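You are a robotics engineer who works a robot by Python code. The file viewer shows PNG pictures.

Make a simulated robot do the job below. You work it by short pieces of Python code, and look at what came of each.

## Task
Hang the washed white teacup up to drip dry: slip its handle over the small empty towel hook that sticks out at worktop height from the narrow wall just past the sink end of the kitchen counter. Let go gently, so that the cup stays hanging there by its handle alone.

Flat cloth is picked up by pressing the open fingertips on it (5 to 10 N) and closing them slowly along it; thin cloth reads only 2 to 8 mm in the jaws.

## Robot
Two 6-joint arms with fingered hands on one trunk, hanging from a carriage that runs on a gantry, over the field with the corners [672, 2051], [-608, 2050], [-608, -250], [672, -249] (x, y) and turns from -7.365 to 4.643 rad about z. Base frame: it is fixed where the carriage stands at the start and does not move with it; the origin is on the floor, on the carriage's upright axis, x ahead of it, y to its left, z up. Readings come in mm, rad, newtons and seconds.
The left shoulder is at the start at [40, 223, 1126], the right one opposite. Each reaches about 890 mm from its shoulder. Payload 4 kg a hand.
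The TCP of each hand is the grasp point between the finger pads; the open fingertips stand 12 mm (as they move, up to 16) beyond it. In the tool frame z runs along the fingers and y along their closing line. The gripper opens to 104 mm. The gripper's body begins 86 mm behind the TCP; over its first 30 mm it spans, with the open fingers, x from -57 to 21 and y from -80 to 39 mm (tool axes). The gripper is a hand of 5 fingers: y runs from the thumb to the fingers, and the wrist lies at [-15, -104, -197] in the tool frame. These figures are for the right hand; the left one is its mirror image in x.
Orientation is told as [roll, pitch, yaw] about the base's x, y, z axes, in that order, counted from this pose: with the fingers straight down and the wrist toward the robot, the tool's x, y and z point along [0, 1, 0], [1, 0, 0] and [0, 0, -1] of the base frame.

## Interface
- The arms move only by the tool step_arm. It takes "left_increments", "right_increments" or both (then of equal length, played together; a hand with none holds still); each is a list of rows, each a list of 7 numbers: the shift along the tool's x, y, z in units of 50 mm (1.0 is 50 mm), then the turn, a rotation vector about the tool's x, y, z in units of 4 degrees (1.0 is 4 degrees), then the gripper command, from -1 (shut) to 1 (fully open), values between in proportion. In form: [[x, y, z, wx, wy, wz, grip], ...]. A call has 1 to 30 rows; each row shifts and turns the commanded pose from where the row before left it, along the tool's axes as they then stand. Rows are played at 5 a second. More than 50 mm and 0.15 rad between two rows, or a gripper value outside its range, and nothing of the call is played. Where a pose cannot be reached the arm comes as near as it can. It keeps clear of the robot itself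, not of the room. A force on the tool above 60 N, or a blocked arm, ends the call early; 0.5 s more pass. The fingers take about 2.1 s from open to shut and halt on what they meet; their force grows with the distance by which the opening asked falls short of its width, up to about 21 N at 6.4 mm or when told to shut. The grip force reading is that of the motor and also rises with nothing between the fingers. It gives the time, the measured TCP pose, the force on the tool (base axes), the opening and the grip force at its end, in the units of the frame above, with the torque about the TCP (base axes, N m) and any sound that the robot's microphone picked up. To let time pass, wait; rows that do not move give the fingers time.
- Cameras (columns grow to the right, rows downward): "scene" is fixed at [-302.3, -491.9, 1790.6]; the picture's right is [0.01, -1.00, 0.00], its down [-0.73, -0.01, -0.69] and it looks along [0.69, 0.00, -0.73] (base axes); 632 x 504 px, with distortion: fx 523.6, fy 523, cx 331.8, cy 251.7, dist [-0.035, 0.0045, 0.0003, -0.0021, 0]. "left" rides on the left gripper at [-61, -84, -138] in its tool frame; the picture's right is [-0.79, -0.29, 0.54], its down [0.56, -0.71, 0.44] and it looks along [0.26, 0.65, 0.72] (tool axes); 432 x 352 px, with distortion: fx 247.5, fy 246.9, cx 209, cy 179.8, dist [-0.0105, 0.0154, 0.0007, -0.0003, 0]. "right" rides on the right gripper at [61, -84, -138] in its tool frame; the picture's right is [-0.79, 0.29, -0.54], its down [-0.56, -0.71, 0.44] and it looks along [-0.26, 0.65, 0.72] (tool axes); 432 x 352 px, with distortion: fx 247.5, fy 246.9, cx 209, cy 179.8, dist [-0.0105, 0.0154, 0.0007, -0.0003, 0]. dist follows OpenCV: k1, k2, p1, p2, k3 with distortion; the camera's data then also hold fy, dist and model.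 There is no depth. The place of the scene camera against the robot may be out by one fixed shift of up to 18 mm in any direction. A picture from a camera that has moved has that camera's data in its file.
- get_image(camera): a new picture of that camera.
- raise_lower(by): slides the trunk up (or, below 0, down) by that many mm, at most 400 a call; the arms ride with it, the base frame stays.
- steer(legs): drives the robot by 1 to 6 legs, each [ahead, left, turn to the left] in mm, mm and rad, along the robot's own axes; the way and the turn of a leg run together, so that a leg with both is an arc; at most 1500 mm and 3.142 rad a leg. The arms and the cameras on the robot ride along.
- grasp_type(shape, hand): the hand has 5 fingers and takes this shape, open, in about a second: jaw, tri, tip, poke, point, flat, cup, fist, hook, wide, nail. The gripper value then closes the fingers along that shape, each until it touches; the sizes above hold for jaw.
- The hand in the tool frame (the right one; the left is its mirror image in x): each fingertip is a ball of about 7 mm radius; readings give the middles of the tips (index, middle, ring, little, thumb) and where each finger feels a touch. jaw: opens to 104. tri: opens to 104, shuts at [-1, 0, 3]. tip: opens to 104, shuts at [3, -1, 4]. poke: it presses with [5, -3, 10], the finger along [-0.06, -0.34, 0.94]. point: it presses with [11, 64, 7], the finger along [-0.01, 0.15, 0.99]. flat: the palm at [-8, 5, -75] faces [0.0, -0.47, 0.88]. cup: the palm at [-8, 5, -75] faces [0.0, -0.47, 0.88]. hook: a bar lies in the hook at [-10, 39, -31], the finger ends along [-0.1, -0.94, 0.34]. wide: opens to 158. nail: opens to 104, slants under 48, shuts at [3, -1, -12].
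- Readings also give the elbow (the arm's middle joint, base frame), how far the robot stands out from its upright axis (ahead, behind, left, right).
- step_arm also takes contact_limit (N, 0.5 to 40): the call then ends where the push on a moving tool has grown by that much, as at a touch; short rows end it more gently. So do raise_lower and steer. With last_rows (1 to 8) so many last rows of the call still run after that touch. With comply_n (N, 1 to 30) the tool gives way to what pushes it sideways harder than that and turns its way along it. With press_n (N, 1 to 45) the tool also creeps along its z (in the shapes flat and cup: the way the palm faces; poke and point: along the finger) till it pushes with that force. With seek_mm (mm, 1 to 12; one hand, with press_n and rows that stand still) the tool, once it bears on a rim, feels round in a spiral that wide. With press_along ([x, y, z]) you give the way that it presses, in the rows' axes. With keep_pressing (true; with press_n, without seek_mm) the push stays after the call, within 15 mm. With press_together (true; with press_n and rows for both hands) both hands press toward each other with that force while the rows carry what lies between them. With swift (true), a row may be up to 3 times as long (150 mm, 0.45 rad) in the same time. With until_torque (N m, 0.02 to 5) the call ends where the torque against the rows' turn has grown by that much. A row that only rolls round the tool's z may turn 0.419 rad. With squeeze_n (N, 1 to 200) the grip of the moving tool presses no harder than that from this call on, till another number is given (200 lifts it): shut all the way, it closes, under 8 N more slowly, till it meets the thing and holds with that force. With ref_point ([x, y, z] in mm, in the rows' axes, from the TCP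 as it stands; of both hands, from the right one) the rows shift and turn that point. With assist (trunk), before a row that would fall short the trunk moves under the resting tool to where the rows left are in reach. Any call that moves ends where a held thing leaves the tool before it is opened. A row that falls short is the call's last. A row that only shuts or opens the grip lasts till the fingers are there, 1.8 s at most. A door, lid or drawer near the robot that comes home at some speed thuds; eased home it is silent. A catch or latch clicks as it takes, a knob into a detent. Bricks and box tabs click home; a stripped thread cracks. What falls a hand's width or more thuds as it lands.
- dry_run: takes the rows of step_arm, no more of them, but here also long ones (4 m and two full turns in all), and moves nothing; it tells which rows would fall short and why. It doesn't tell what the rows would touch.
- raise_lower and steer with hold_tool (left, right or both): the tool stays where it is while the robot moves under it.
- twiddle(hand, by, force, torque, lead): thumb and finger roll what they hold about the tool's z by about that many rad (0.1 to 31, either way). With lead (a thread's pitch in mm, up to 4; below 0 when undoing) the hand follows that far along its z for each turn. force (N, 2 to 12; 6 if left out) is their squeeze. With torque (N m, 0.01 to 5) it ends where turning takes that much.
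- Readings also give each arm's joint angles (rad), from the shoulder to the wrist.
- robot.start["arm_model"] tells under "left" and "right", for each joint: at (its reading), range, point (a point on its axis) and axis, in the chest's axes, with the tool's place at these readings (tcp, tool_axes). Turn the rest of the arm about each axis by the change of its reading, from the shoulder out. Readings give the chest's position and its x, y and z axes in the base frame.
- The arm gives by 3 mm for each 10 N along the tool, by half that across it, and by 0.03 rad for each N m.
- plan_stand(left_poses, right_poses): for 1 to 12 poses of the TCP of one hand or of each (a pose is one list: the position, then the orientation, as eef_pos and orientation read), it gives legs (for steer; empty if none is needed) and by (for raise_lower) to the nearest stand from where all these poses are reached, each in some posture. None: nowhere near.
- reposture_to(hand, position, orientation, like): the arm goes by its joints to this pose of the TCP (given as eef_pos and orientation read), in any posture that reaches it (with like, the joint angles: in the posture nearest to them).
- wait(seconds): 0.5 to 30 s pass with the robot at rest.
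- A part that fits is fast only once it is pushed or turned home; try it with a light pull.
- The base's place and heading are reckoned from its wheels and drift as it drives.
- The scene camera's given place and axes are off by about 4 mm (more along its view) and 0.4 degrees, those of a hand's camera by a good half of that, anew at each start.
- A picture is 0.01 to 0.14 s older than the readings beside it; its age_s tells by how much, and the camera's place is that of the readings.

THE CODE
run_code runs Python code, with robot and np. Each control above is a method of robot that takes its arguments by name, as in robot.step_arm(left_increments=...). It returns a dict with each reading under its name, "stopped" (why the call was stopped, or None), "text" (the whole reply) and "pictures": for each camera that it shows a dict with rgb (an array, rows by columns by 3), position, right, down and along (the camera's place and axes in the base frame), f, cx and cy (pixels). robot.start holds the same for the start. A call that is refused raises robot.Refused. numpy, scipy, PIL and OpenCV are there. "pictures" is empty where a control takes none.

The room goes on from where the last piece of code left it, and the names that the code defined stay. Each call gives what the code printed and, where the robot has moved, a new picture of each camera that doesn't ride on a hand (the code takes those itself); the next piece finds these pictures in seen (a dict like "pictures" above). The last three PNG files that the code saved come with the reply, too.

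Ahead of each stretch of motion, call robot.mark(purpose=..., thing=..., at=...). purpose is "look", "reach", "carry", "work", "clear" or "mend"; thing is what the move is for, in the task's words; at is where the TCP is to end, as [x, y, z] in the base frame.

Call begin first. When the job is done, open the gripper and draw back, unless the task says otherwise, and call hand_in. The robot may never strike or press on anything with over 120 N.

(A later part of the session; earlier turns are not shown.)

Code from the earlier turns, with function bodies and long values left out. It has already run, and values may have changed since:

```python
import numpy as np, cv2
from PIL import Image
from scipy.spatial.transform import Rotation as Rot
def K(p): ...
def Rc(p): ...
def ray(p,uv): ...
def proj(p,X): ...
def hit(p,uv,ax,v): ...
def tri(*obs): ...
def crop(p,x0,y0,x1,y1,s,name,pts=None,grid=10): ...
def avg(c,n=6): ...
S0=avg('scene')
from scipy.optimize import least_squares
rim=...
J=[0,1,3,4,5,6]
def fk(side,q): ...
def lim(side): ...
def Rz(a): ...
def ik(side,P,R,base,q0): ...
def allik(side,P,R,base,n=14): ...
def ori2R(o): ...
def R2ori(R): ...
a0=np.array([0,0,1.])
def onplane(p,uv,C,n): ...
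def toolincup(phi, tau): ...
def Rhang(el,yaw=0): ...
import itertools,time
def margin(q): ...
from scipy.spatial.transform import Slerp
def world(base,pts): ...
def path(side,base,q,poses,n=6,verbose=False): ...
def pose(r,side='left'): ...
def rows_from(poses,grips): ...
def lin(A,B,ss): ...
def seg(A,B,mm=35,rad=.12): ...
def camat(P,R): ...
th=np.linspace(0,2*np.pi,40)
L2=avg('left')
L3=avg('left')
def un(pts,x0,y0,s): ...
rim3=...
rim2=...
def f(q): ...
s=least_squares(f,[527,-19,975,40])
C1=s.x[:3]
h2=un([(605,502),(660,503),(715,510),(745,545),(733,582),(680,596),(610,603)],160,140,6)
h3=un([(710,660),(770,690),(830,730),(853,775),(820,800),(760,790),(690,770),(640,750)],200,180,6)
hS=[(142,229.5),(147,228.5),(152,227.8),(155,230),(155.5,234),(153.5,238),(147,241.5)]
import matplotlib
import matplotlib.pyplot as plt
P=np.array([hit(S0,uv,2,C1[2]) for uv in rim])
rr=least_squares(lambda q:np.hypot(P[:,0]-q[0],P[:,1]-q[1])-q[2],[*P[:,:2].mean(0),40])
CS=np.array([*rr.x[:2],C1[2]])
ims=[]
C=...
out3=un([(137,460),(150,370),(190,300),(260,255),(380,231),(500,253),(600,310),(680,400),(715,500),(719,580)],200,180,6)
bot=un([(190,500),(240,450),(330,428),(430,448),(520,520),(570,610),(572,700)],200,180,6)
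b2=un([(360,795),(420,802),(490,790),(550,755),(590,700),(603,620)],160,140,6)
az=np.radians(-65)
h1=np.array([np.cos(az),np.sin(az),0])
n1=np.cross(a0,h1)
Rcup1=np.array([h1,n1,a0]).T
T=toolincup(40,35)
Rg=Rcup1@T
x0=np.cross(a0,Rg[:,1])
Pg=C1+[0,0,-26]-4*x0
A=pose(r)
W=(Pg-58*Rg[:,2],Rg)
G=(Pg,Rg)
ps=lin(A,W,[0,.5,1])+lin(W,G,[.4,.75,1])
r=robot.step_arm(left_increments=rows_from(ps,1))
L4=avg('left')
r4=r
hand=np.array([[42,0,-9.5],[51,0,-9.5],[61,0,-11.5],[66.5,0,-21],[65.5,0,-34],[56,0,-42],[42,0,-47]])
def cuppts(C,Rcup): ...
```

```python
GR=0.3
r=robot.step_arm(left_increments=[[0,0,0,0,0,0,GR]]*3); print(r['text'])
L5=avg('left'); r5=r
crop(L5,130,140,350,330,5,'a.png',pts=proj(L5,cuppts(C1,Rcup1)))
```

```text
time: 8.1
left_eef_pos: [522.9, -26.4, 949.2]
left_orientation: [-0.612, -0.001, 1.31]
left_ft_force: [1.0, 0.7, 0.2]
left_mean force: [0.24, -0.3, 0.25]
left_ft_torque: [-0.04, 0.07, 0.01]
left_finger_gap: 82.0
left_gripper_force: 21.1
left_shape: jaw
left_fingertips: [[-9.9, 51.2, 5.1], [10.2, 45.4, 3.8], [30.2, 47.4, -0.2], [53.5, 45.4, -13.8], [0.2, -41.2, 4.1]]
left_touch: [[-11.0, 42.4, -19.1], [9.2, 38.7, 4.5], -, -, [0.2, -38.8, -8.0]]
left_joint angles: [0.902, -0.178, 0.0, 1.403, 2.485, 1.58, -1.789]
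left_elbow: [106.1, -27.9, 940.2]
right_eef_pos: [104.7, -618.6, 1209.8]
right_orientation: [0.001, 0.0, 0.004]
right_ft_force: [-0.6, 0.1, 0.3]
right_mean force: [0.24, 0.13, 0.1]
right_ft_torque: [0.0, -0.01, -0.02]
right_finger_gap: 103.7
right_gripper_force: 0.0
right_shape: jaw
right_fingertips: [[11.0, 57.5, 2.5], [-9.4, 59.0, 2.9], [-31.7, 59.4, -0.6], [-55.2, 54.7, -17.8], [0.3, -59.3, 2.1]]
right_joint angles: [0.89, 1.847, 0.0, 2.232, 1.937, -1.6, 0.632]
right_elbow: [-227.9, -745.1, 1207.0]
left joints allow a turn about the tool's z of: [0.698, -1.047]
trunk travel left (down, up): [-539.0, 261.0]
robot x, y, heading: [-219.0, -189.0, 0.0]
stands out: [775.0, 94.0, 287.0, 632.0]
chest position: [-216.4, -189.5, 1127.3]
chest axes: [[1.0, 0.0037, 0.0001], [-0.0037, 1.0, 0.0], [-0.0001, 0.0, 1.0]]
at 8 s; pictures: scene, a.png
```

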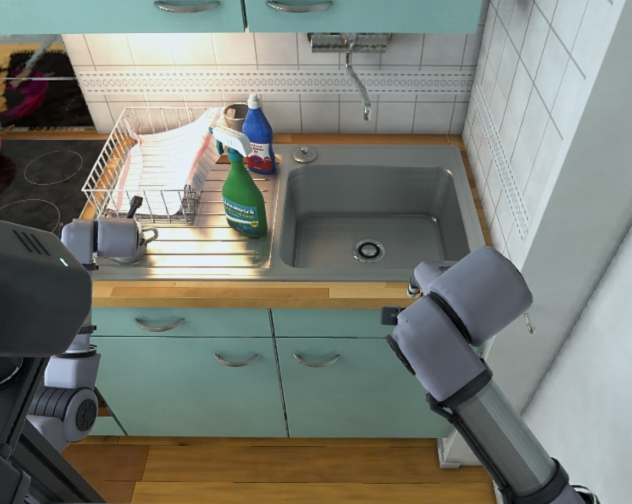

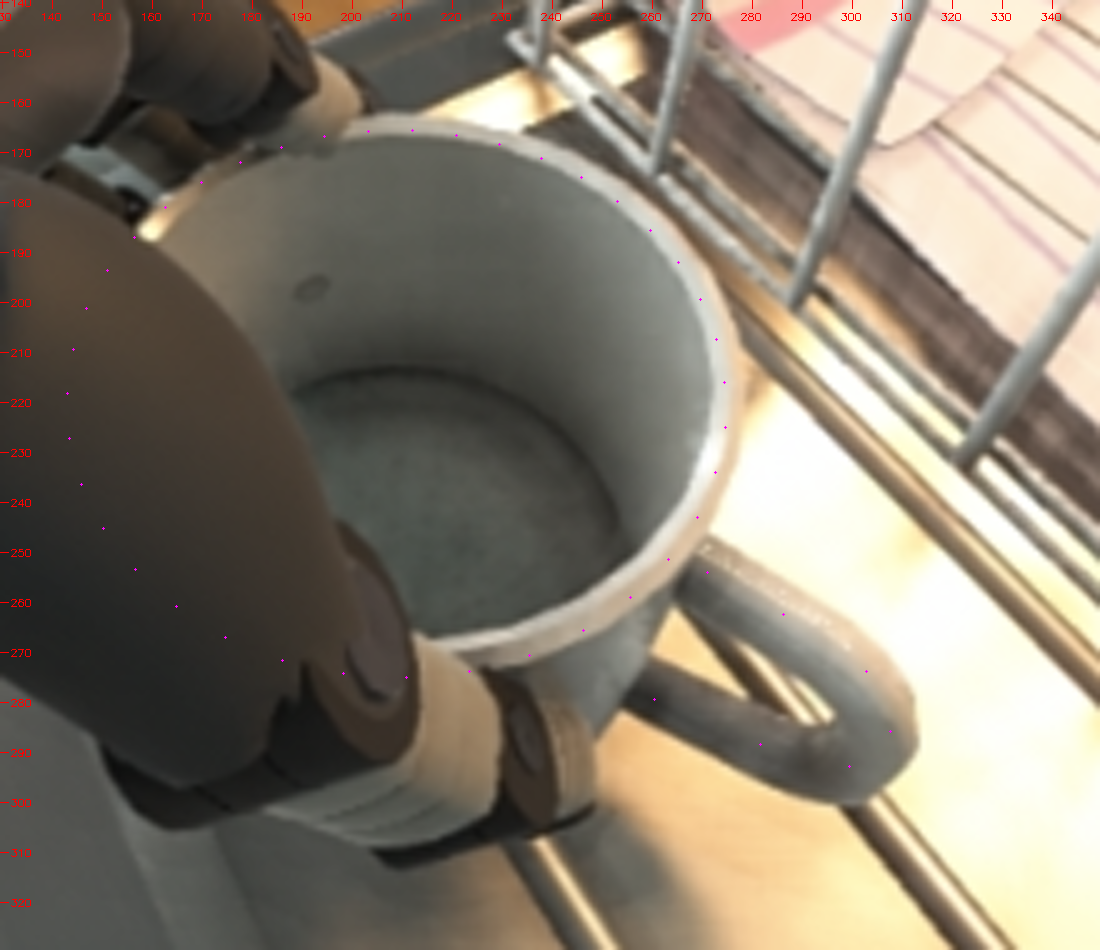

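```python
Pg_,Rg_=pose(r5); qg=np.array(r5['left_joint angles'])[J]
cupT=(Rg_.T@(C1+[0,1.5,0]-Pg_),Rg_.T@Rcup1)   # cup rim centre and axes in the tool frame
def tool_for(Xw,Xc,Rcupw):
    R=Rcupw@cupT[1].T; C=Xw-Rcupw@np.array(Xc,float); return C-R@cupT[0],R
Hk=np.array([335,-898,903.])
F=tool_for(Hk,[59,0,-22],Rhang(15)); PRE=tool_for(Hk+[-55,0,5],[52,0,-26],Rhang(15))
OUT=(F[0]-130*F[1][:,2],F[1])
print(F[0],R2ori(F[1]))
for b in itertools.product([-40,0,30],[-240],[-1.45,-1.6,-1.75],[1127]):
    o=[]
    for X in (PRE,F,OUT):
        q,e=ik('left',X[0],X[1],b,np.array([.4,0,1.6,2.2,1.2,0])); o.append((round(margin(q),2),round(e,3)))
        if X is F: qq=q
    print(b,o,qq,world(b,fk('left',qq)[2])[[2,4]].round().tolist())
b0=(-216.4,-189.5,0.0037,1127.3); b1=(0,-240,-1.62,1127.3)
def to_b0(X): 
    Rr=Rz(b0[2]-b1[2]); return Rr@(X[0]-[b1[0],b1[1],0])+[b0[0],b0[1],0],Rr@X[1]
hookline=np.array([[x,-898,903] for x in range(320,386,5)],float)
im=L5['rgb'].copy()
UP=(Pg_+[-15,0,55],Rg_)
for frac,col in ((0.4,(255,0,0)),(.7,(0,255,0)),(1,(0,0,255))):
    Rs=Rz(b1[2]-b0[2])@Rg_; Rm=Slerp([0,1],Rot.from_matrix([Rs,F[1]]))(frac).as_matrix()
    CAR=(np.array([200,-770,1020.]),Rm); c0=to_b0(CAR)
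    q,m,e=path('left',b0,qg,[(Pg_,Rg_),UP,c0]); q2,m2,e2=path('left',b1,q,[CAR,PRE])
    print(frac,c0[0],round(m,2),round(e,3),q,round(m2,2),round(e2,3))
    for u,v in proj(camat(*CAR),hookline): cv2.circle(im,(int(u),int(v)),1,col,-1)
    print(proj(camat(*CAR),hookline)[[0,-1]])
for X,col in ((PRE,(255,0,255)),(F,(255,255,0))):
    for u,v in proj(camat(*X),hookline): cv2.circle(im,(int(u),int(v)),1,col,-1)
Image.fromarray(cv2.resize(im,None,fx=2,fy=2)).save('a.png')
```

```text
[ 337.693 -888.926  847.441] [-1.786  0.834  0.301]
(-40, -240, -1.45, 1127) [(np.float64(0.17), np.float64(0.0)), (np.float64(0.32), np.float64(0.0)), (np.float64(0.12), np.float64(0.0))] [ 0.43  -0.079  1.571  2.212  1.078  0.04 ] [[180.0, -425.0, 828.0], [174.0, -741.0, 887.0]]
(-40, -240, -1.6, 1127) [(np.float64(0.37), np.float64(0.0)), (np.float64(0.53), np.float64(0.0)), (np.float64(0.32), np.float64(0.0))] [0.345 0.128 1.705 2.327 1.227 0.102] [[222.0, -432.0, 816.0], [174.0, -741.0, 887.0]]
(-40, -240, -1.75, 1127) [(np.float64(0.55), np.float64(0.0)), (np.float64(0.4), np.float64(0.0)), (np.float64(0.34), np.float64(0.0))] [0.238 0.372 1.816 2.461 1.394 0.225] [[277.0, -445.0, 823.0], [174.0, -741.0, 887.0]]
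(0, -240, -1.45, 1127) [(np.float64(0.06), np.float64(0.0)), (np.float64(0.21), np.float64(0.0)), (np.float64(0.0), np.float64(0.043))] [ 0.419 -0.187  1.573  2.101  1.072  0.047] [[183.0, -425.0, 830.0], [174.0, -741.0, 887.0]]
(0, -240, -1.6, 1127) [(np.float64(0.24), np.float64(0.0)), (np.float64(0.41), np.float64(0.0)), (np.float64(0.15), np.float64(0.0))] [0.346 0.009 1.711 2.214 1.219 0.085] [[221.0, -432.0, 814.0], [174.0, -741.0, 887.0]]
(0, -240, -1.75, 1127) [(np.float64(0.46), np.float64(0.0)), (np.float64(0.52), np.float64(0.0)), (np.float64(0.35), np.float64(0.0))] [0.254 0.239 1.828 2.342 1.389 0.177] [[272.0, -445.0, 811.0], [174.0, -741.0, 887.0]]
(30, -240, -1.45, 1127) [(np.float64(0.0), np.float64(0.026)), (np.float64(0.13), np.float64(0.0)), (np.float64(0.0), np.float64(0.152))] [ 0.413 -0.267  1.563  2.013  1.064  0.063] [[185.0, -424.0, 835.0], [174.0, -741.0, 887.0]]
(30, -240, -1.6, 1127) [(np.float64(0.15), np.float64(0.0)), (np.float64(0.32), np.float64(0.0)), (np.float64(0.02), np.float64(0.0))] [ 0.348 -0.081  1.704  2.126  1.206  0.082] [[220.0, -431.0, 815.0], [174.0, -741.0, 887.0]]
(30, -240, -1.75, 1127) [(np.float64(0.36), np.float64(0.0)), (np.float64(0.54), np.float64(0.0)), (np.float64(0.23), np.float64(0.0))] [0.267 0.138 1.826 2.25  1.375 0.151] [[268.0, -445.0, 806.0], [174.0, -741.0, 887.0]]
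0.4 [ 302.283   38.246 1020.   ] 0.0 0.011 [ 0.373 -0.401  2.494  2.239  1.648 -1.7  ] 0.07 0.0
[[231.244 189.08 ]
 [224.018 155.186]]
0.7 [ 302.283   38.246 1020.   ] 0.0 0.135 [ 0.268 -0.401  2.472  2.256  1.457 -1.148] 0.0 0.076
[[221.95  198.119]
 [230.066 164.889]]
1 [ 302.283   38.246 1020.   ] 0.0 0.271 [ 0.256 -0.401  2.393  2.183  1.355 -0.59 ] 0.0 0.182
[[209.433 201.642]
 [230.482 176.182]]
at 8 s; pictures: a.png
```

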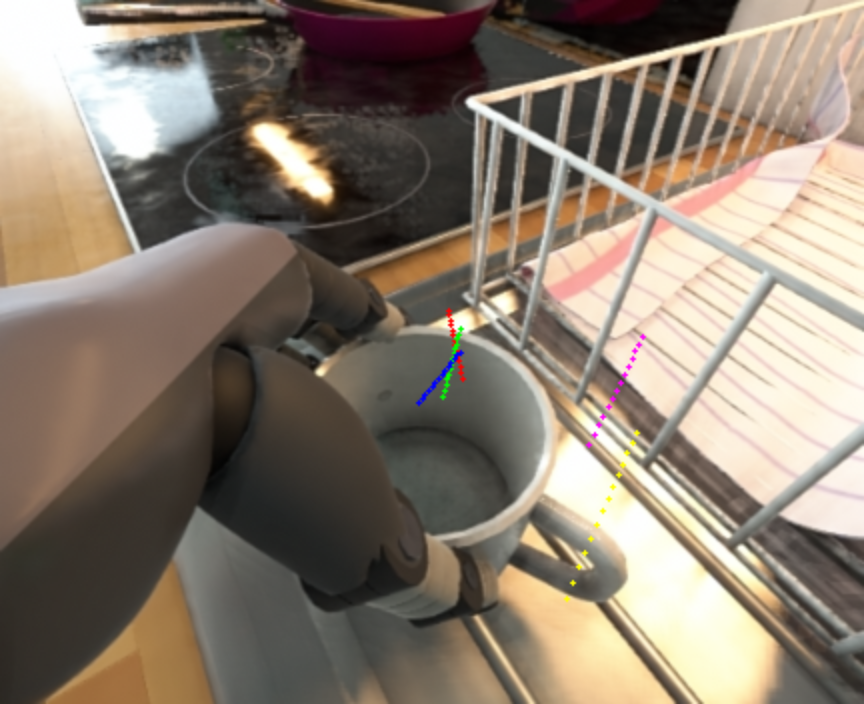

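```python
b1=(-20,-240,-1.69,1127.3)
def Vm(t): return np.array([[np.sin(t),-(1-np.cos(t))],[1-np.cos(t),np.sin(t)]])/t
dth=b1[2]-b0[2]; leg=np.linalg.solve(Vm(dth),Rz(-b0[2])[:2,:2]@(np.array(b1[:2])-b0[:2])); print(leg,dth)
def sweep(Prel):
    out=[]
    for s in np.linspace(.01,1,30):
        bp=np.array(b0[:2])+Rz(b0[2])[:2,:2]@Vm(dth*s)@(leg*s); out.append(bp+(Rz(b0[2]+dth*s)@Prel)[:2])
    return np.array(out)
cols=[(255,0,0),(0,255,0),(0,0,255),(255,0,255),(255,255,0),(0,255,255)]
im=L5['rgb'].copy(); k=0
for frac in (0,.3):
  for Pw in ([190,-790,1000],[170,-830,1000],[210,-840,1005]):
    Rs=Rz(dth)@Rg_; Rm=Slerp([0,1],Rot.from_matrix([Rs,F[1]]))(frac).as_matrix()
    CAR=(np.array(Pw,float),Rm); c0=to_b0(CAR)
    q,m,e=path('left',b0,qg,[(Pg_,Rg_),UP,c0]); q2,m2,e2=path('left',b1,q,[CAR,PRE])
    sw=sweep(Rz(-b1[2])@(CAR[0]-[b1[0],b1[1],0]))
    print(frac,Pw,c0[0].round(),round(m,2),round(e,3),q,round(m2,2),round(e2,3),'spray',np.linalg.norm(sw-[640,-290],axis=1).min().round(),'hook',np.linalg.norm(sw-[315,-898],axis=1).min().round(),'corner',np.linalg.norm(sw-[385,-865],axis=1).min().round(),proj(camat(*CAR),hookline)[[0,-1]].round().tolist())
    for u,v in proj(camat(*CAR),hookline): cv2.circle(im,(int(u),int(v)),1,cols[k],-1)
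    k+=1
Image.fromarray(cv2.resize(im,None,fx=2,fy=2)).save('a.png')
```

```text
[190.281 127.81 ] -1.6937
0 [190, -790, 1000] [ 304.   86. 1000.] 0.0 0.138 [ 0.518  0.026  2.397  2.528  2.007 -2.137] 0.0 0.008 spray 191.0 hook 161.0 corner 181.0 [[212.0, 164.0], [186.0, 141.0]]
0 [170, -830, 1000] [ 346.   71. 1000.] 0.0 0.063 [ 0.618  0.067  2.229  2.647  2.007 -2.05 ] 0.08 0.0 spray 168.0 hook 138.0 corner 158.0 [[181.0, 168.0], [158.0, 145.0]]
0 [210, -840, 1005] [ 351.  112. 1005.] 0.0 0.085 [ 0.643  0.271  2.172  2.862  2.007 -1.922] 0.0 0.027 spray 139.0 hook 109.0 corner 128.0 [[193.0, 191.0], [166.0, 164.0]]
0.3 [190, -790, 1000] [ 304.   86. 1000.] 0.04 0.0 [ 0.438  0.077  2.462  2.589  1.964 -1.587] 0.11 0.0 spray 191.0 hook 161.0 corner 181.0 [[220.0, 170.0], [207.0, 137.0]]
0.3 [170, -830, 1000] [ 346.   71. 1000.] 0.16 0.0 [ 0.491 -0.038  2.32   2.504  1.842 -1.607] 0.22 0.0 spray 168.0 hook 138.0 corner 158.0 [[192.0, 158.0], [180.0, 126.0]]
0.3 [210, -840, 1005] [ 351.  112. 1005.] 0.08 0.0 [ 0.537  0.218  2.276  2.745  1.928 -1.457] 0.18 0.0 spray 139.0 hook 109.0 corner 128.0 [[192.0, 184.0], [180.0, 147.0]]
at 8 s; pictures: a.png
```

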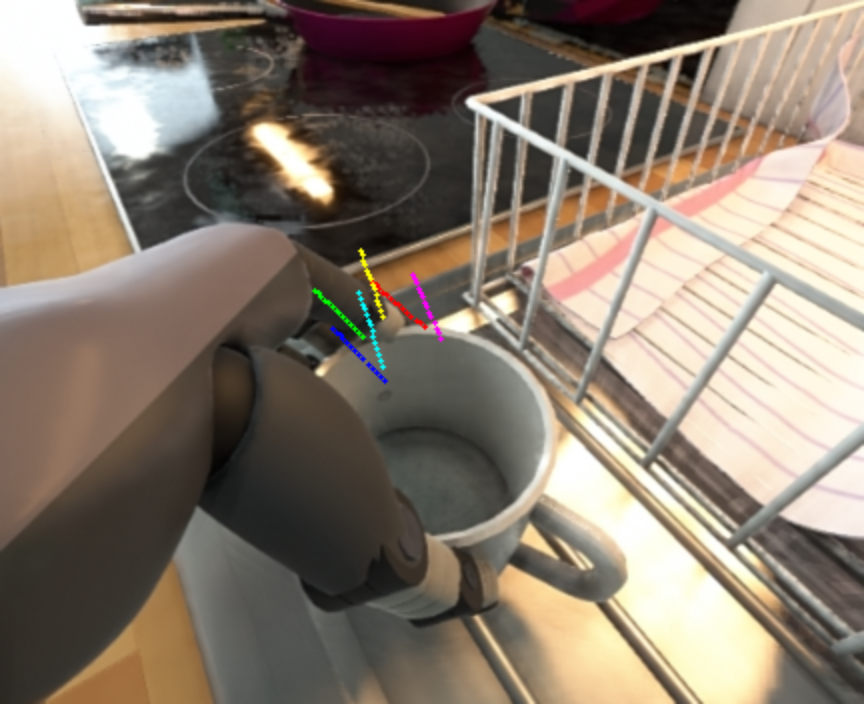

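```python
print('pan handle',hit(L5,(45,6),2,960))
Rs=Rz(dth)@Rg_; Rm=Slerp([0,1],Rot.from_matrix([Rs,F[1]]))(.38).as_matrix()
CAR=(np.array([168,-828,1008.]),Rm); c0=to_b0(CAR)
def bez(A,ctrl,B,ss,rs=None):
    s_=Slerp([0,1],Rot.from_matrix([A[1],B[1]])); rs=ss if rs is None else rs
    return [((1-s)**2*A[0]+2*s*(1-s)*np.array(ctrl)+s*s*B[0],s_(t).as_matrix()) for s,t in zip(ss,rs)]
A=(Pg_,Rg_)
ss=np.array([0,.06,.16,.28,.4,.52,.63,.73,.82,.9,.96,1]); rs=np.array([0,0,0,.04,.14,.28,.43,.58,.72,.85,.95,1])
ps=bez(A,Pg_+[-5,0,85],c0,ss,rs); rows=rows_from(ps,GR)
print([p[0].round().tolist() for p in ps])
d=robot.dry_run(left_increments=rows); print(d['text'])
if 'every row is in reach' in d['text']:
    robot.mark(purpose='carry',thing='white teacup',at=list(map(float,F[0])))
    r=robot.step_arm(left_increments=rows); print(r['text'])
    L6=avg('left'); r6=r
    P,R=pose(r); crop(L6,130,140,350,330,5,'a.png',pts=proj(L6,cuppts(P+R@cupT[0],R@cupT[1])))
```

```text
pan handle [509.27 615.62 960.  ]
[[523.0, -26.0, 949.0], [522.0, -26.0, 959.0], [517.0, -24.0, 974.0], [507.0, -19.0, 988.0], [492.0, -11.0, 999.0], [472.0, -1.0, 1008.0], [450.0, 12.0, 1012.0], [426.0, 25.0, 1014.0], [401.0, 38.0, 1014.0], [377.0, 51.0, 1012.0], [358.0, 62.0, 1010.0], [344.0, 69.0, 1008.0]]
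every row is in reach
left fingertips at the last pose, as now bent (base frame): [[348.0, 121.0, 1005.0], [339.0, 109.0, 990.0], [326.0, 107.0, 974.0], [304.0, 101.0, 960.0], [351.0, 29.0, 1016.0]]
time: 11.5
left_eef_pos: [345.4, 69.1, 1009.7]
left_orientation: [-1.092, 0.216, 1.669]
left_ft_force: [0.3, 0.1, -1.9]
left_ft_torque: [-0.02, 0.03, -0.01]
left_finger_gap: 73.3
left_gripper_force: 19.2
left_shape: jaw
left_fingertips: [[-10.2, 46.6, 5.9], [10.2, 43.4, 3.9], [30.0, 41.7, 0.2], [52.5, 42.3, -12.5], [0.2, -39.0, 2.2]]
left_touch: [[-10.4, 42.7, 2.3], [8.8, 40.6, 5.0], -, -, [0.4, -35.8, -0.3]]
left_joint angles: [0.473, -0.126, 0.0, 2.339, 2.402, 1.768, -1.532]
left_elbow: [5.3, -10.7, 838.1]
right_eef_pos: [104.5, -618.6, 1209.7]
right_orientation: [0.001, 0.0, 0.004]
right_ft_force: [-0.3, 0.6, 0.0]
right_ft_torque: [-0.02, -0.02, 0.02]
right_finger_gap: 103.7
right_gripper_force: 0.1
right_shape: jaw
right_fingertips: [[11.0, 57.5, 2.5], [-9.4, 59.0, 2.9], [-31.7, 59.4, -0.6], [-55.2, 54.7, -17.8], [0.3, -59.3, 2.1]]
right_joint angles: [0.89, 1.847, 0.0, 2.232, 1.937, -1.6, 0.632]
right_elbow: [-227.9, -745.1, 1207.0]
left joints allow a turn about the tool's z of: [1.222, -0.175]
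trunk travel left (down, up): [-539.0, 261.0]
robot x, y, heading: [-219.0, -189.0, 0.0]
stands out: [580.0, 94.0, 326.0, 632.0]
chest position: [-216.7, -189.6, 1127.3]
chest axes: [[1.0, 0.0037, -0.0002], [-0.0037, 1.0, -0.0001], [0.0002, 0.0001, 1.0]]
at 12 s; pictures: scene, a.png
```

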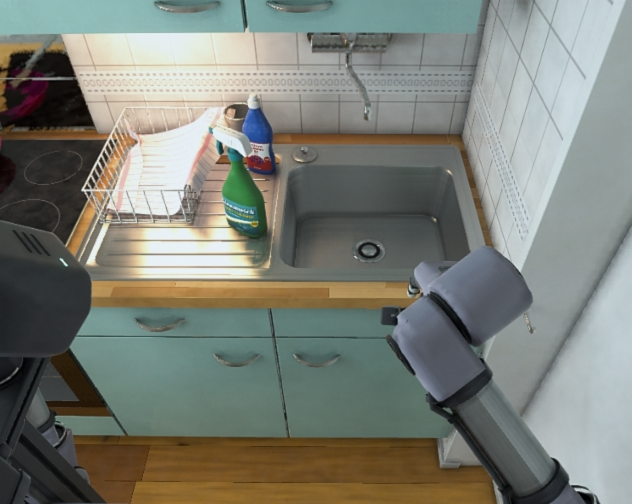

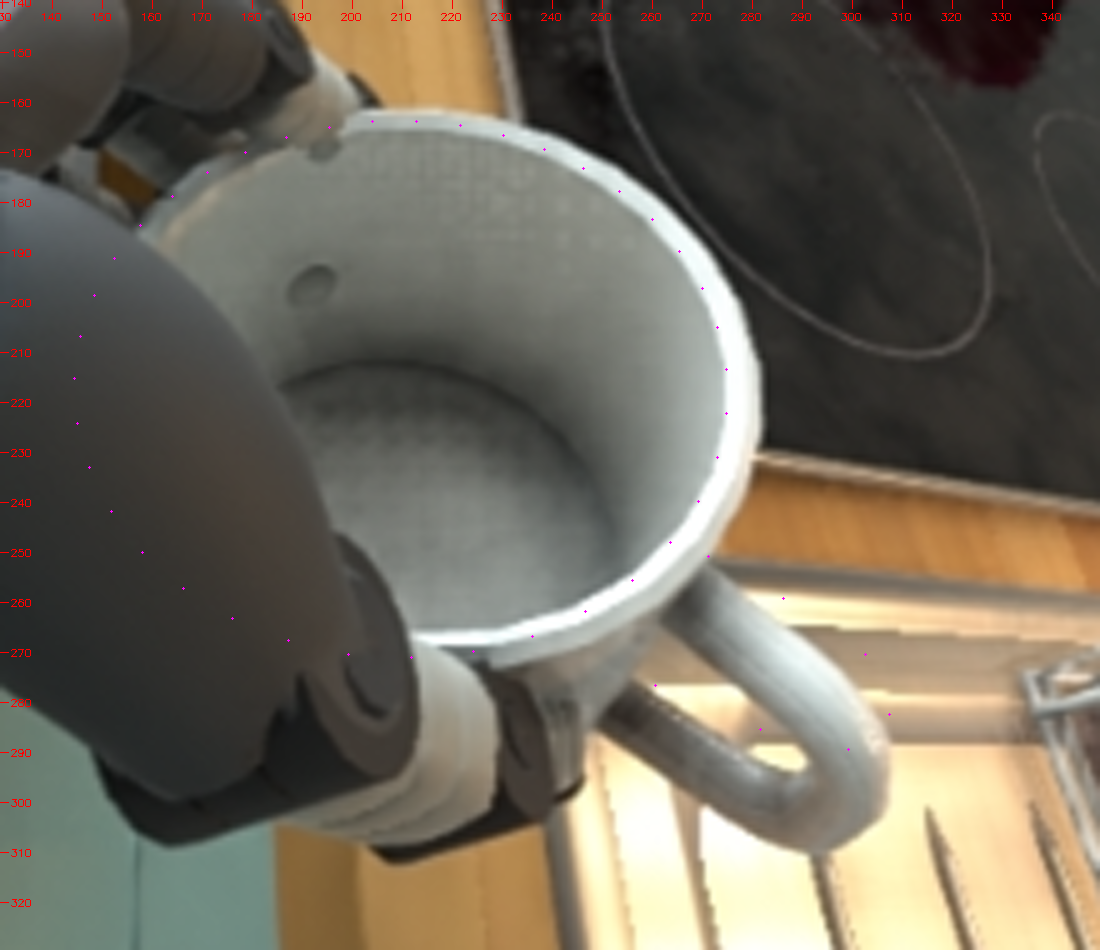

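```python
from scipy.interpolate import splprep,splev
c5=lambda pts: un(pts,130,140,5)
obs2=dict(rim=rim2,h=h2,bot=un([(270,590),(300,530),(350,497),(420,482),(490,492),(545,535)],160,140,6))
obs3=dict(rim=rim3,h=h3,bot=bot)
obs4=dict(rim=c5([(160,222),(230,172),(310,145),(400,136),(500,149),(590,190),(660,252),(705,320),(722,400),(718,470),(695,540),(650,600),(590,640),(530,665),(460,678)]),
 bot=c5([(305,402),(350,386),(400,382),(460,392),(520,420),(570,468),(605,520),(614,550)]),
 h=c5([(700,578),(770,620),(840,668),(878,715),(875,755),(840,772),(780,752),(710,722),(645,692)]))
obs6=dict(rim=c5([(160,222),(230,168),(350,125),(420,119),(510,135),(600,180),(670,240),(720,310),(740,400),(730,480),(695,550),(640,600),(570,632),(500,646),(430,643)]),
 bot=c5([(280,388),(330,367),(390,360),(450,369),(510,400),(560,442),(600,500),(615,545)]),
 h=c5([(690,592),(745,640),(810,695),(848,750),(840,800),(805,815),(745,790),(680,745),(615,700)]))
tt=np.linspace(0,2*np.pi,120)
def model(m):
    rr,rb,zb=m[:3]; hp=np.array([[38,m[3]],[51,m[4]],[m[5],m[6]],[m[7],-23],[m[8],m[9]],[53,m[10]],[37,m[11]]])
    tck,_=splprep(hp.T,s=0,k=2); x,z=splev(np.linspace(0,1,60),tck)
    return dict(rim=np.c_[rr*np.cos(tt),rr*np.sin(tt),0*tt],bot=np.c_[rb*np.cos(tt),rb*np.sin(tt),0*tt+zb],h=np.c_[x,0*x,z])
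def pdist(pts,curve):
    pts=np.array(pts)[:,None]; a=curve[None,:-1]; b=curve[None,1:]; ab=b-a
    t=np.clip(((pts-a)*ab).sum(-1)/((ab*ab).sum(-1)+1e-12),0,1); dv=pts-(a+t[...,None]*ab); d=np.linalg.norm(dv,axis=-1); i=d.argmin(1); k=np.arange(len(i))
    return d[k,i]*np.sign(ab[0,i,0]*dv[k,i,1]-ab[0,i,1]*dv[k,i,0])
def resid(p,obs,M,C,R): return np.concatenate([pdist(obs[k],proj(p,C+M[k]@R.T)) for k in obs])
m0=np.array([38.8,35.5,-57,-9.5,-9.5,61,-12,66.5,64,-35,-43,-48])
def f(x):
    M=model(x[4:]); R=Rz(x[3])
    return np.r_[np.concatenate([resid(p,o,M,x[:3],R) for p,o in ((L2,obs2),(L3,obs3),(L4,obs4))]),(x[4:]-m0)*.15]
s=least_squares(f,np.r_[C1,az,m0]); print(s.x,np.degrees(s.x[3]),s.fun.std()); MOD=model(s.x[4:]); Cf=s.x[:3]; Rf_=Rz(s.x[3])
def fitpose(p,obs,P,R,init):
    def f(x): return resid(p,obs,MOD,P+R@(init[0]+x[:3]),R@Rot.from_rotvec(x[3:]/50).as_matrix()@init[1])
    s=least_squares(f,np.zeros(6)); print('fit rms',s.fun.std().round(2),'shift',s.x[:3],'turn deg',np.degrees(s.x[3:]/50))
    return init[0]+s.x[:3],Rot.from_rotvec(s.x[3:]/50).as_matrix()@init[1]
P4,R4=pose(r4); cupT4=(R4.T@(Cf-P4),R4.T@Rf_)
P6,R6=pose(r6); cupT6=fitpose(L6,obs6,P6,R6,cupT4); print(cupT4,cupT6)
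print('tips in cup frame'); 
for t in r6['left_fingertips']:
    c=cupT6[1].T@(np.array(t)-cupT6[0]); print(c,np.hypot(*c[:2]).round(1),np.degrees(np.arctan2(c[1],c[0])).round())
def allpts(P,R,cT): return P+(cT[0]+np.r_[MOD['rim'][::2],MOD['bot'][::2],MOD['h'][::2]]@cT[1].T)@R.T
crop(L6,130,140,350,330,5,'a.png',pts=proj(L6,allpts(P6,R6,cupT6)))
print(MOD['h'][::4,[0,2]])
```

```text
[519.569 -26.142 975.137  -1.152  39.131  34.543 -54.545  -9.239  -8.812
  60.891 -11.254  66.592  64.478 -33.71  -40.742 -45.55 ] -66.00780842967254 0.6737563594743524
fit rms 0.62 shift [-1.879  2.441  3.111] turn deg [3.585 3.969 7.414]
(array([-12.428,  -0.602, -23.212]), array([[-0.516, -0.636, -0.575],
       [-0.778,  0.628,  0.003],
       [ 0.359,  0.448, -0.818]])) (array([-14.307,   1.839, -20.101]), array([[-0.385, -0.676, -0.628],
       [-0.858,  0.513, -0.025],
       [ 0.339,  0.53 , -0.777]]))
tips in cup frame
[-31.178  33.949 -23.913] 46.1 133.0
[-36.973  17.466 -35.099] 40.9 155.0
[-44.399   1.257 -44.623] 44.4 178.0
[-57.892 -20.365 -48.905] 61.4 -161.0
[ 37.019 -18.928 -25.435] 41.6 -27.0
[[ 38.     -9.239]
 [ 43.165  -8.712]
 [ 48.432  -8.664]
 [ 53.799  -9.096]
 [ 59.038 -10.235]
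 [ 62.995 -13.213]
 [ 65.517 -18.082]
 [ 66.633 -23.466]
 [ 66.351 -28.938]
 [ 64.467 -33.725]
 [ 60.809 -37.178]
 [ 55.838 -39.56 ]
 [ 50.804 -41.589]
 [ 45.778 -43.304]
 [ 40.759 -44.705]]
at 12 s; pictures: a.png
```

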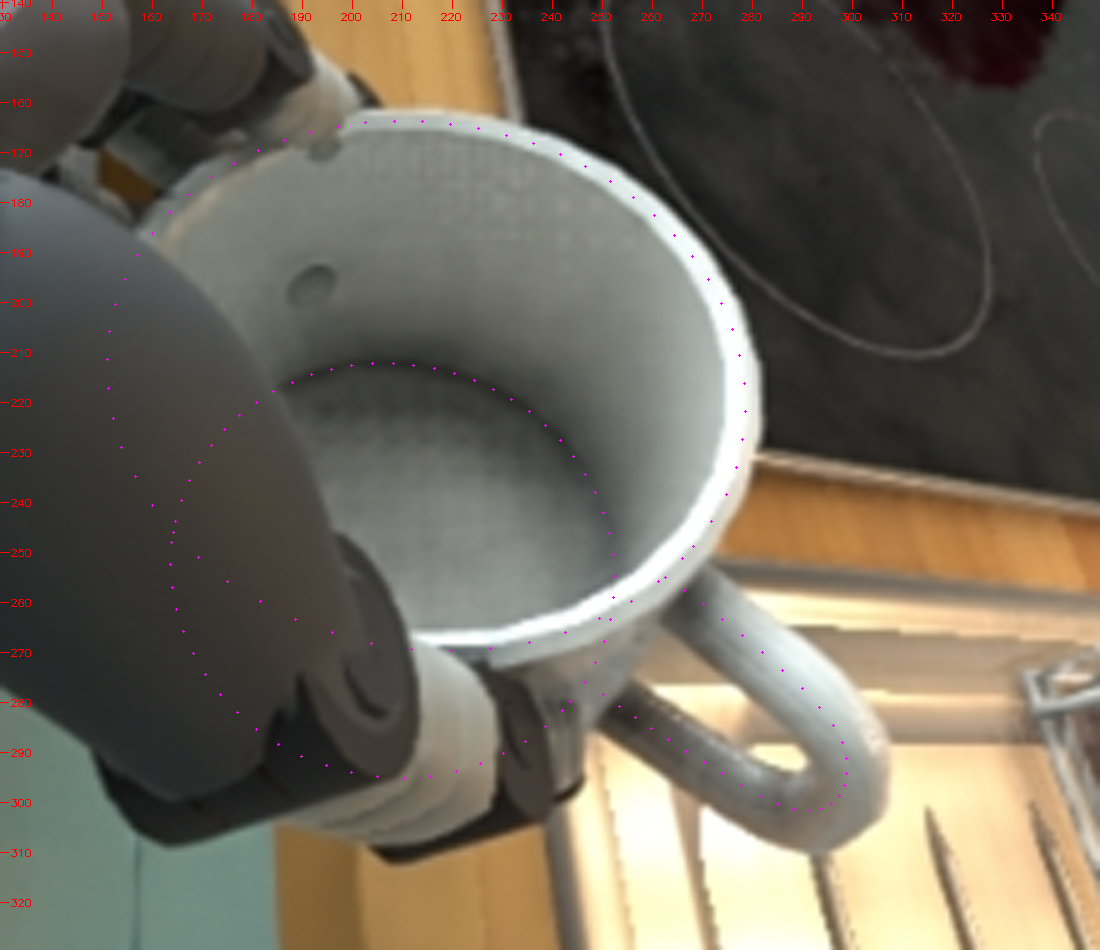

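```python
cupT=cupT6
F=tool_for(Hk,[59,0,-22],Rhang(15)); PRE=tool_for(Hk+[-55,0,5],[52,0,-26],Rhang(15)); OUT=(F[0]-120*F[1][:,2],F[1])
q6=np.array(r6['left_joint angles'])[J]
q,m,e=path('left',b1,q6,[CAR,PRE,F,OUT],4,True); print(m,e)
if e<.005:
    robot.mark(purpose='carry',thing='white teacup',at=list(map(float,F[0])))
    r=robot.steer(legs=[[float(leg[0]),float(leg[1]),float(dth)]]); print(r['text'])
    L7=avg('left'); S7=avg('scene'); R7=avg('right'); r7=r; P7,R7_=pose(r)
    crop(L7,100,80,350,330,4,'a.png',pts=np.r_[proj(L7,allpts(P7,R7_,cupT)),proj(L7,hookline)],grid=20)
    crop(R7,0,0,432,352,2,'b.png',grid=40)
```

```text
0.25 [ 0.355 -0.071  2.267  2.395  1.611 -1.091] 0.0 [[155.0, -450.0, 816.0], [94.0, -660.0, 1051.0]]
    0.5 [ 0.301 -0.039  2.149  2.339  1.496 -0.658] 0.0 [[168.0, -435.0, 808.0], [99.0, -683.0, 999.0]]
    0.75 [ 0.301 -0.012  1.993  2.272  1.432 -0.225] 0.0 [[177.0, -436.0, 808.0], [104.0, -712.0, 954.0]]
    1.0 [0.345 0.018 1.804 2.227 1.408 0.203] 0.0 [[186.0, -451.0, 814.0], [112.0, -747.0, 915.0]]
    0.25 [0.341 0.063 1.8   2.268 1.411 0.217] 0.0 [[201.0, -451.0, 814.0], [126.0, -747.0, 912.0]]
    0.5 [0.336 0.107 1.794 2.308 1.412 0.232] 0.0 [[216.0, -451.0, 814.0], [139.0, -748.0, 909.0]]
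    0.75 [0.331 0.151 1.786 2.348 1.41  0.248] 0.0 [[231.0, -451.0, 815.0], [153.0, -748.0, 906.0]]
    1.0 [0.326 0.193 1.776 2.387 1.406 0.265] 0.0 [[246.0, -450.0, 817.0], [167.0, -749.0, 902.0]]
    0.25 [0.258 0.146 1.869 2.341 1.424 0.247] 0.0 [[233.0, -428.0, 806.0], [151.0, -724.0, 899.0]]
    0.5 [0.19  0.088 1.953 2.287 1.427 0.226] 0.0 [[215.0, -404.0, 796.0], [135.0, -698.0, 895.0]]
    0.75 [0.121 0.017 2.03  2.224 1.412 0.204] 0.0 [[194.0, -378.0, 789.0], [119.0, -673.0, 891.0]]
    1.0 [ 0.048 -0.068  2.099  2.154  1.376  0.182] 0.0 [[168.0, -350.0, 786.0], [103.0, -648.0, 887.0]]
0.24586561832794906 2.388029000377571e-09
time: 16.6
left_eef_pos: [149.3, -829.6, 1011.2]
left_orientation: [-1.094, 0.216, -0.041]
left_ft_force: [-0.5, -0.2, -1.9]
left_ft_torque: [-0.01, -0.01, 0.0]
left_finger_gap: 70.5
left_gripper_force: 11.6
left_shape: jaw
left_fingertips: [[-10.3, 44.3, 4.5], [9.8, 43.0, 4.4], [27.9, 40.6, 0.5], [51.2, 39.8, -12.0], [1.2, -40.2, 3.6]]
left_touch: [[-10.6, 40.1, 4.2], [8.6, 38.3, 4.9], [26.8, 35.6, 2.7], -, [1.0, -37.1, 0.2]]
left_joint angles: [0.473, -0.122, 0.0, 2.339, 2.405, 1.77, -1.531]
left_elbow: [120.5, -483.0, 837.4]
right_eef_pos: [-498.5, -496.1, 1208.7]
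right_orientation: [-0.001, 0.001, -1.707]
right_ft_force: [-0.3, -0.6, -0.6]
right_ft_torque: [-0.01, 0.02, 0.01]
right_finger_gap: 103.7
right_gripper_force: 0.1
right_shape: jaw
right_fingertips: [[11.0, 57.5, 2.5], [-9.4, 59.0, 2.9], [-31.7, 59.4, -0.6], [-55.2, 54.7, -17.8], [0.3, -59.3, 2.1]]
right_joint angles: [0.89, 1.847, 0.0, 2.232, 1.937, -1.6, 0.632]
right_elbow: [-573.6, -147.4, 1208.9]
trunk travel left (down, up): [-539.0, 261.0]
robot x, y, heading: [-25.8, -240.0, -1.71]
stands out: [580.0, 94.0, 326.0, 632.0]
chest position: [-28.7, -239.0, 1125.9]
chest axes: [[-0.1365, -0.9906, -0.0001], [0.9906, -0.1365, -0.0001], [0.0001, -0.0002, 1.0]]
cut short: leg 1
at 17 s; pictures: scene, a.png, b.png
```

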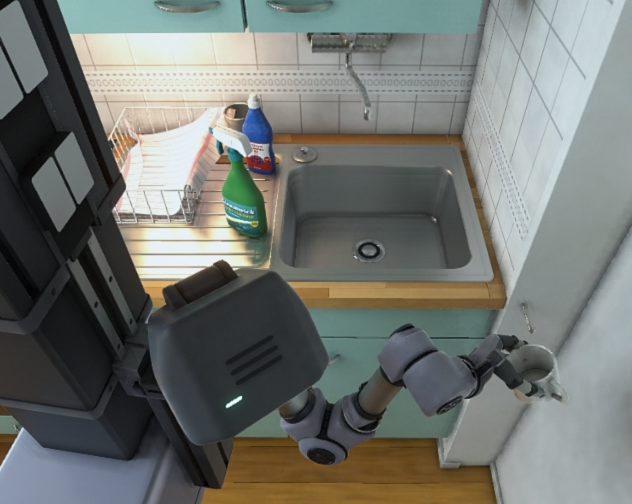

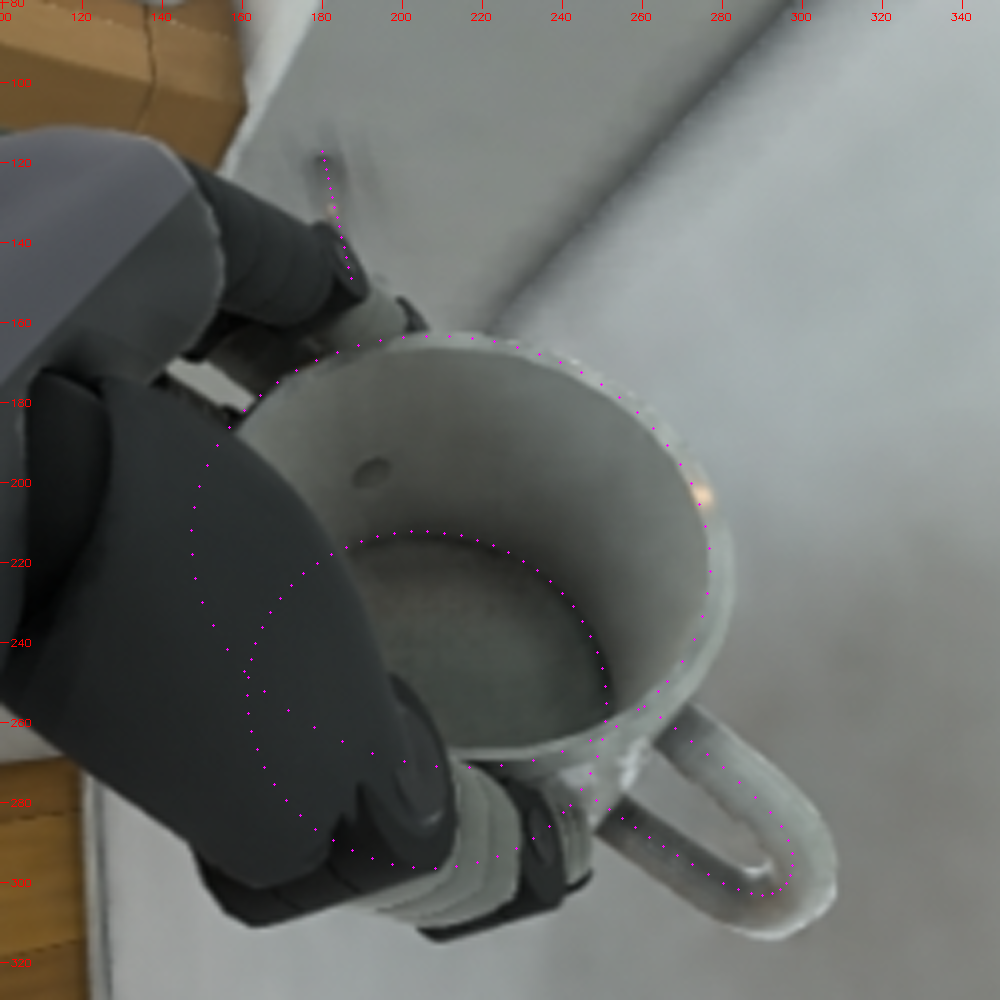

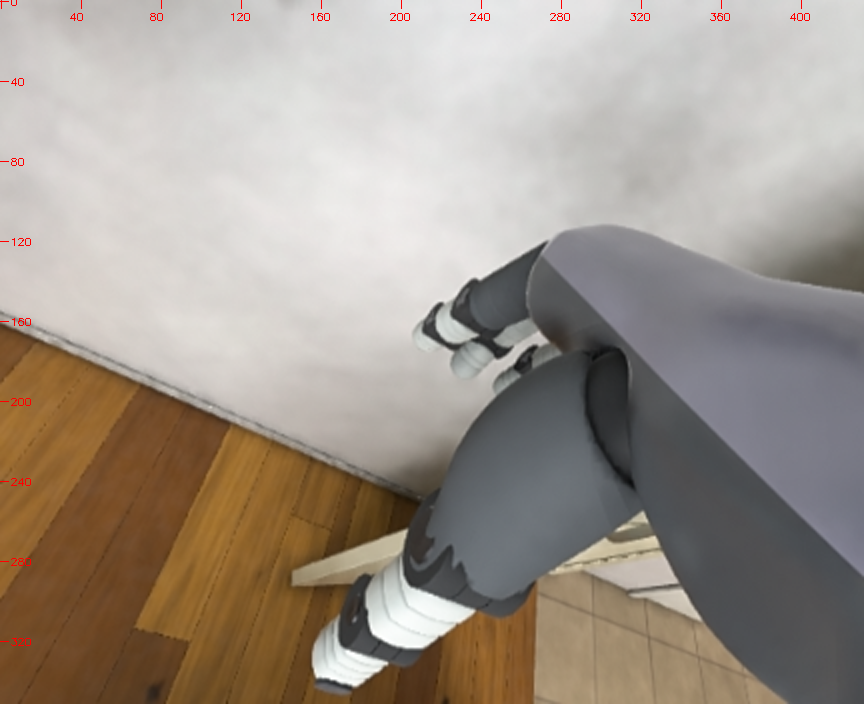

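```python
print('hook base',tri((L7,(180.7,119.5)),(S7,(522.5,304))),'counter corner',tri((L7,(161,107)),(S7,(506.5,298))))
GR=0.22
A=pose(r7); PRE=tool_for(Hk+[-70,0,8],[52,0,-26],Rhang(15))
for s_ in (.4,.5,.6,.7,.8,1):
    X=lin(A,PRE,[s_])[0]; print(s_,X[0].round(),proj(camat(*X),hookline)[[0,-1]].round().tolist(),camat(*X)['position'].round())
```

```text
hook base (array([ 391.181, -902.202,  894.514]), [2.1, 2.1]) counter corner (array([ 408.709, -870.727,  894.117]), [1.5, 1.5])
0.4 [ 196. -851.  952.] [[227.0, 148.0], [234.0, 109.0]] [ 141. -734. 1067.]
0.5 [ 207. -857.  938.] [[239.0, 153.0], [250.0, 113.0]] [ 151. -735. 1048.]
0.6 [ 219. -862.  923.] [[251.0, 160.0], [267.0, 119.0]] [ 159. -738. 1028.]
0.7 [ 230. -868.  908.] [[264.0, 170.0], [285.0, 128.0]] [ 168. -740. 1008.]
0.8 [ 242. -873.  893.] [[278.0, 184.0], [302.0, 141.0]] [ 175. -744.  988.]
1 [ 265. -884.  864.] [[303.0, 223.0], [337.0, 179.0]] [ 189. -753.  949.]
at 17 s; pictures: none, as the robot has not moved
```

```python
M=lin(A,PRE,[.62])[0]
robot.mark(purpose='carry',thing='white teacup',at=list(map(float,F[0])))
r=robot.step_arm(left_increments=rows_from(seg(A,M,25,.09),GR))
def brief(r):
    print('stopped',r['stopped'],'t',r['time']); 
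    for k in ['left_eef_pos','left_orientation','left_ft_force','left_mean force','left_ft_torque','left_finger_gap','left_gripper_force','left_touch','left_fingertips']:
        if k in r: print(' ',k,r[k])
brief(r)
L8=avg('left',10); S8=avg('scene'); r8=r; P8,R8=pose(r)
crop(L8,130,140,350,330,5,'a.png',pts=proj(L8,allpts(P8,R8,cupT)))
crop(L8,225,100,305,185,12,'b.png')
```

```text
stopped None t 19.7
  left_eef_pos [221.3, -863.2, 918.7]
  left_orientation [-1.528, 0.672, 0.269]
  left_ft_force [-0.1, -0.1, -2.7]
  left_ft_torque [0.03, -0.05, 0.01]
  left_finger_gap 68.7
  left_gripper_force 15.7
  left_touch [[-9.4, 40.9, 3.4], [9.1, 39.6, 4.3], [26.5, 35.8, 0.8], None, [1.6, -35.8, 2.4]]
  left_fingertips [[-10.3, 44.3, 4.5], [9.8, 43.0, 4.4], [27.9, 40.6, 0.5], [51.0, 38.3, -12.1], [1.2, -40.2, 3.6]]
at 20 s; pictures: scene, a.png, b.png
```

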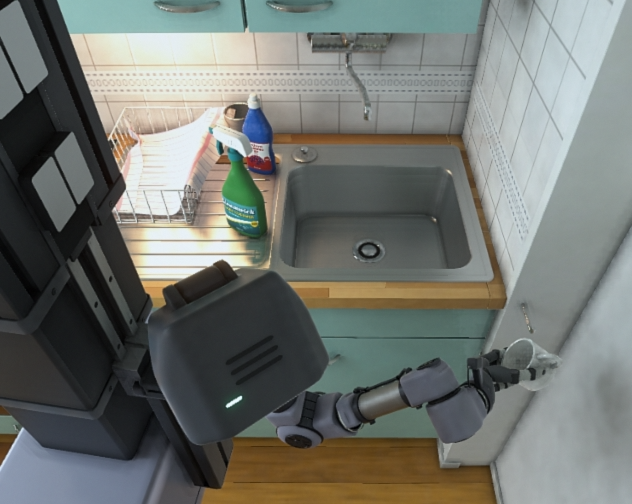

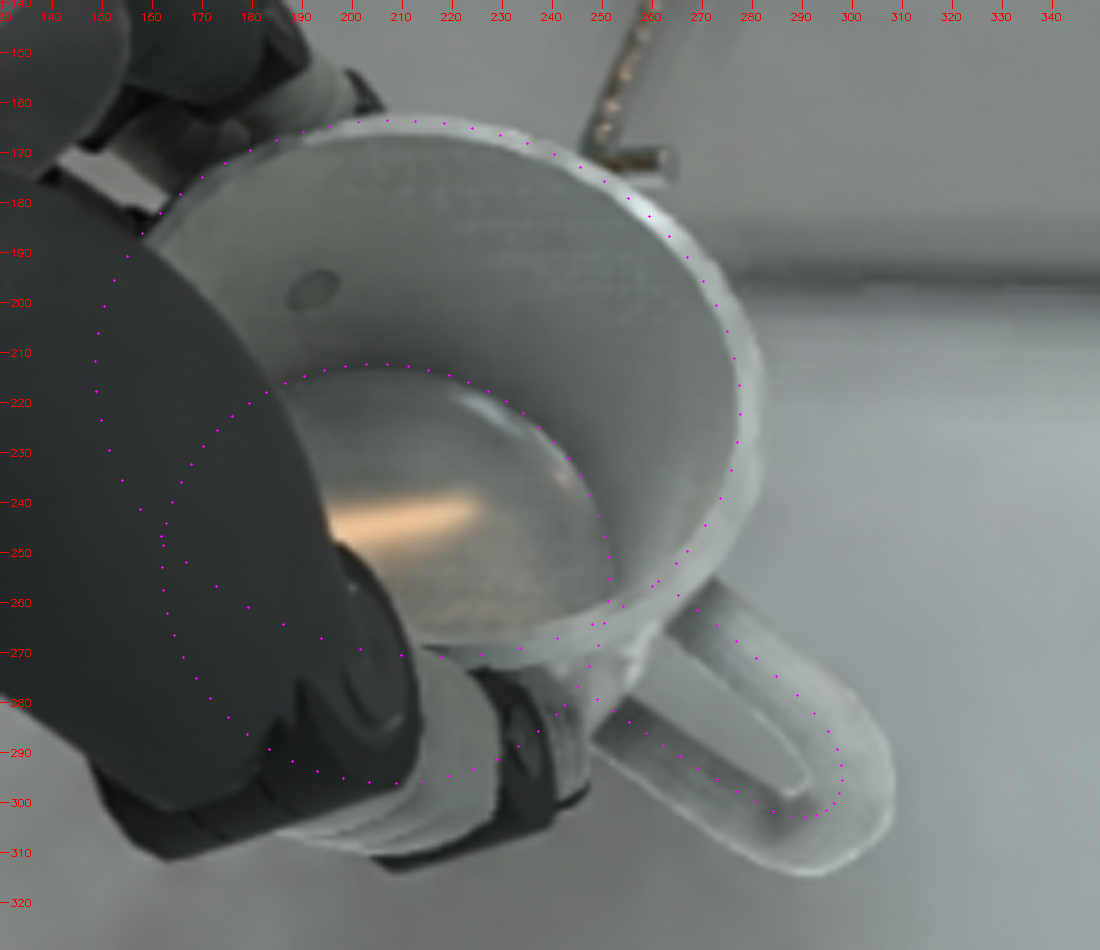

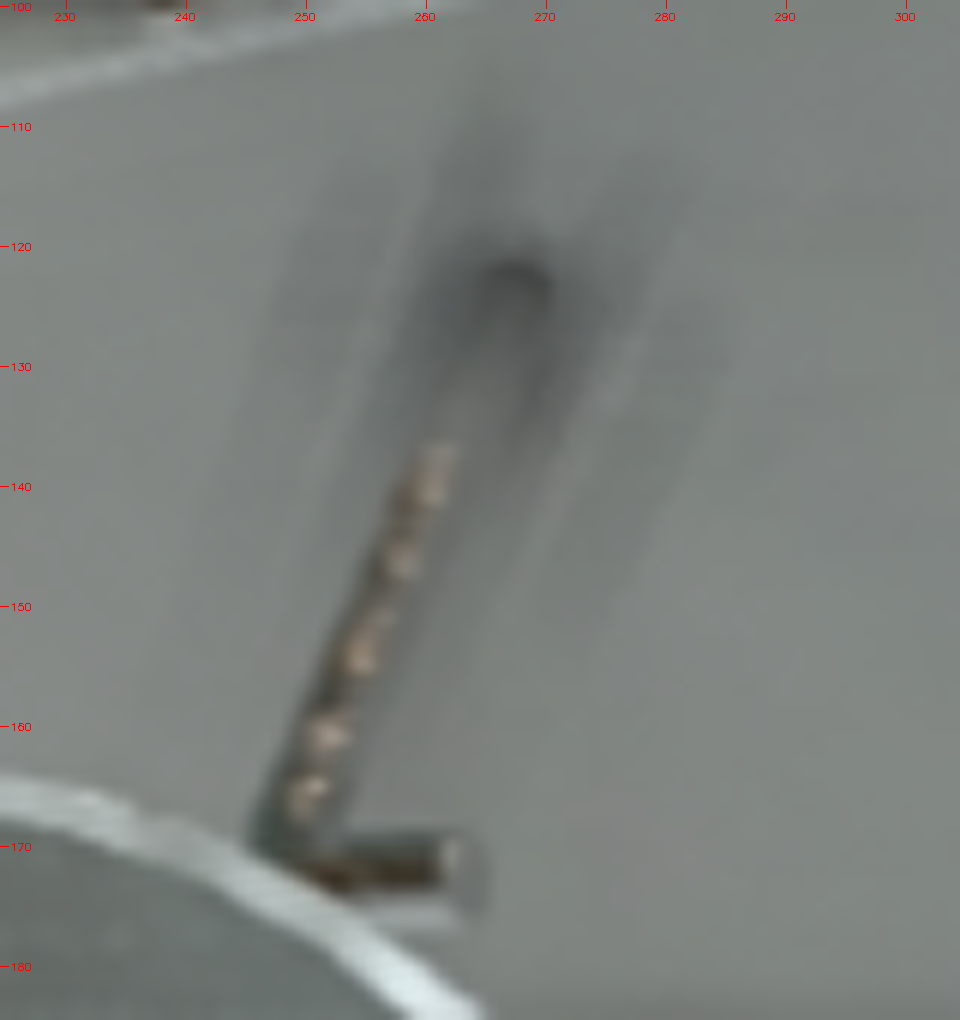

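```python
u8=lambda pts: un(pts,225,100,12)
b8,k8,t8=u8([(512,290),(285,875),(462,875)])
print(b8,k8,t8)
print('base L7-L8',tri((L7,(180.7,119.7)),(L8,b8)),'S-L8',tri((S8,(522.5,304.3)),(L8,b8)))
print('top S-L8',tri((S8,(533,329)),(L8,t8)),'knee',tri((S8,(531,331)),(L8,k8)))
for y in (-895,-900,-905):
    print(y,[hit(L8,uv,1,y).round(1) for uv in (b8,k8,t8)])
crop(S8,505,290,575,400,9,'a.png')
crop(L8,235,155,280,190,22,'b.png',grid=5)
print(L8['rgb'][163:182,255:262].mean((1,2)).round())
print(L8['rgb'][172:175,243:270].mean((0,2)).round())
```

```text
(267.1666666666667, 123.66666666666667) (248.25, 172.41666666666669) (263.0, 172.41666666666669)
base L7-L8 (array([ 394.09 , -907.292,  890.075]), [0.7, 0.7]) S-L8 (array([ 390.931, -902.753,  892.648]), [2.5, 2.5])
top S-L8 (array([ 308.78 , -897.752,  915.748]), [2.9, 2.9]) knee (array([ 314.964, -901.449,  896.836]), [4.8, 4.8])
-895 [array([ 376.1, -895. ,  899.9]), array([ 303.3, -895. ,  901.8]), array([ 302.7, -895. ,  917.6])]
-900 [array([ 383. , -900. ,  895.9]), array([ 307.8, -900. ,  897.9]), array([ 307.2, -900. ,  914.2])]
-905 [array([ 389.8, -905. ,  892. ]), array([ 312.3, -905. ,  894.1]), array([ 311.7, -905. ,  910.9])]
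[121. 122. 122. 122. 124. 124.  99.  80.  69.  59.  64. 100. 135. 155.
 149. 151. 171. 193. 203.]
[152. 170. 179. 180. 173. 156. 138. 118.  96.  72.  64.  72.  76.  73.
  68.  70.  71.  74.  91. 111. 112. 111. 116. 128. 130. 131. 130.]
at 20 s; pictures: a.png, b.png
```

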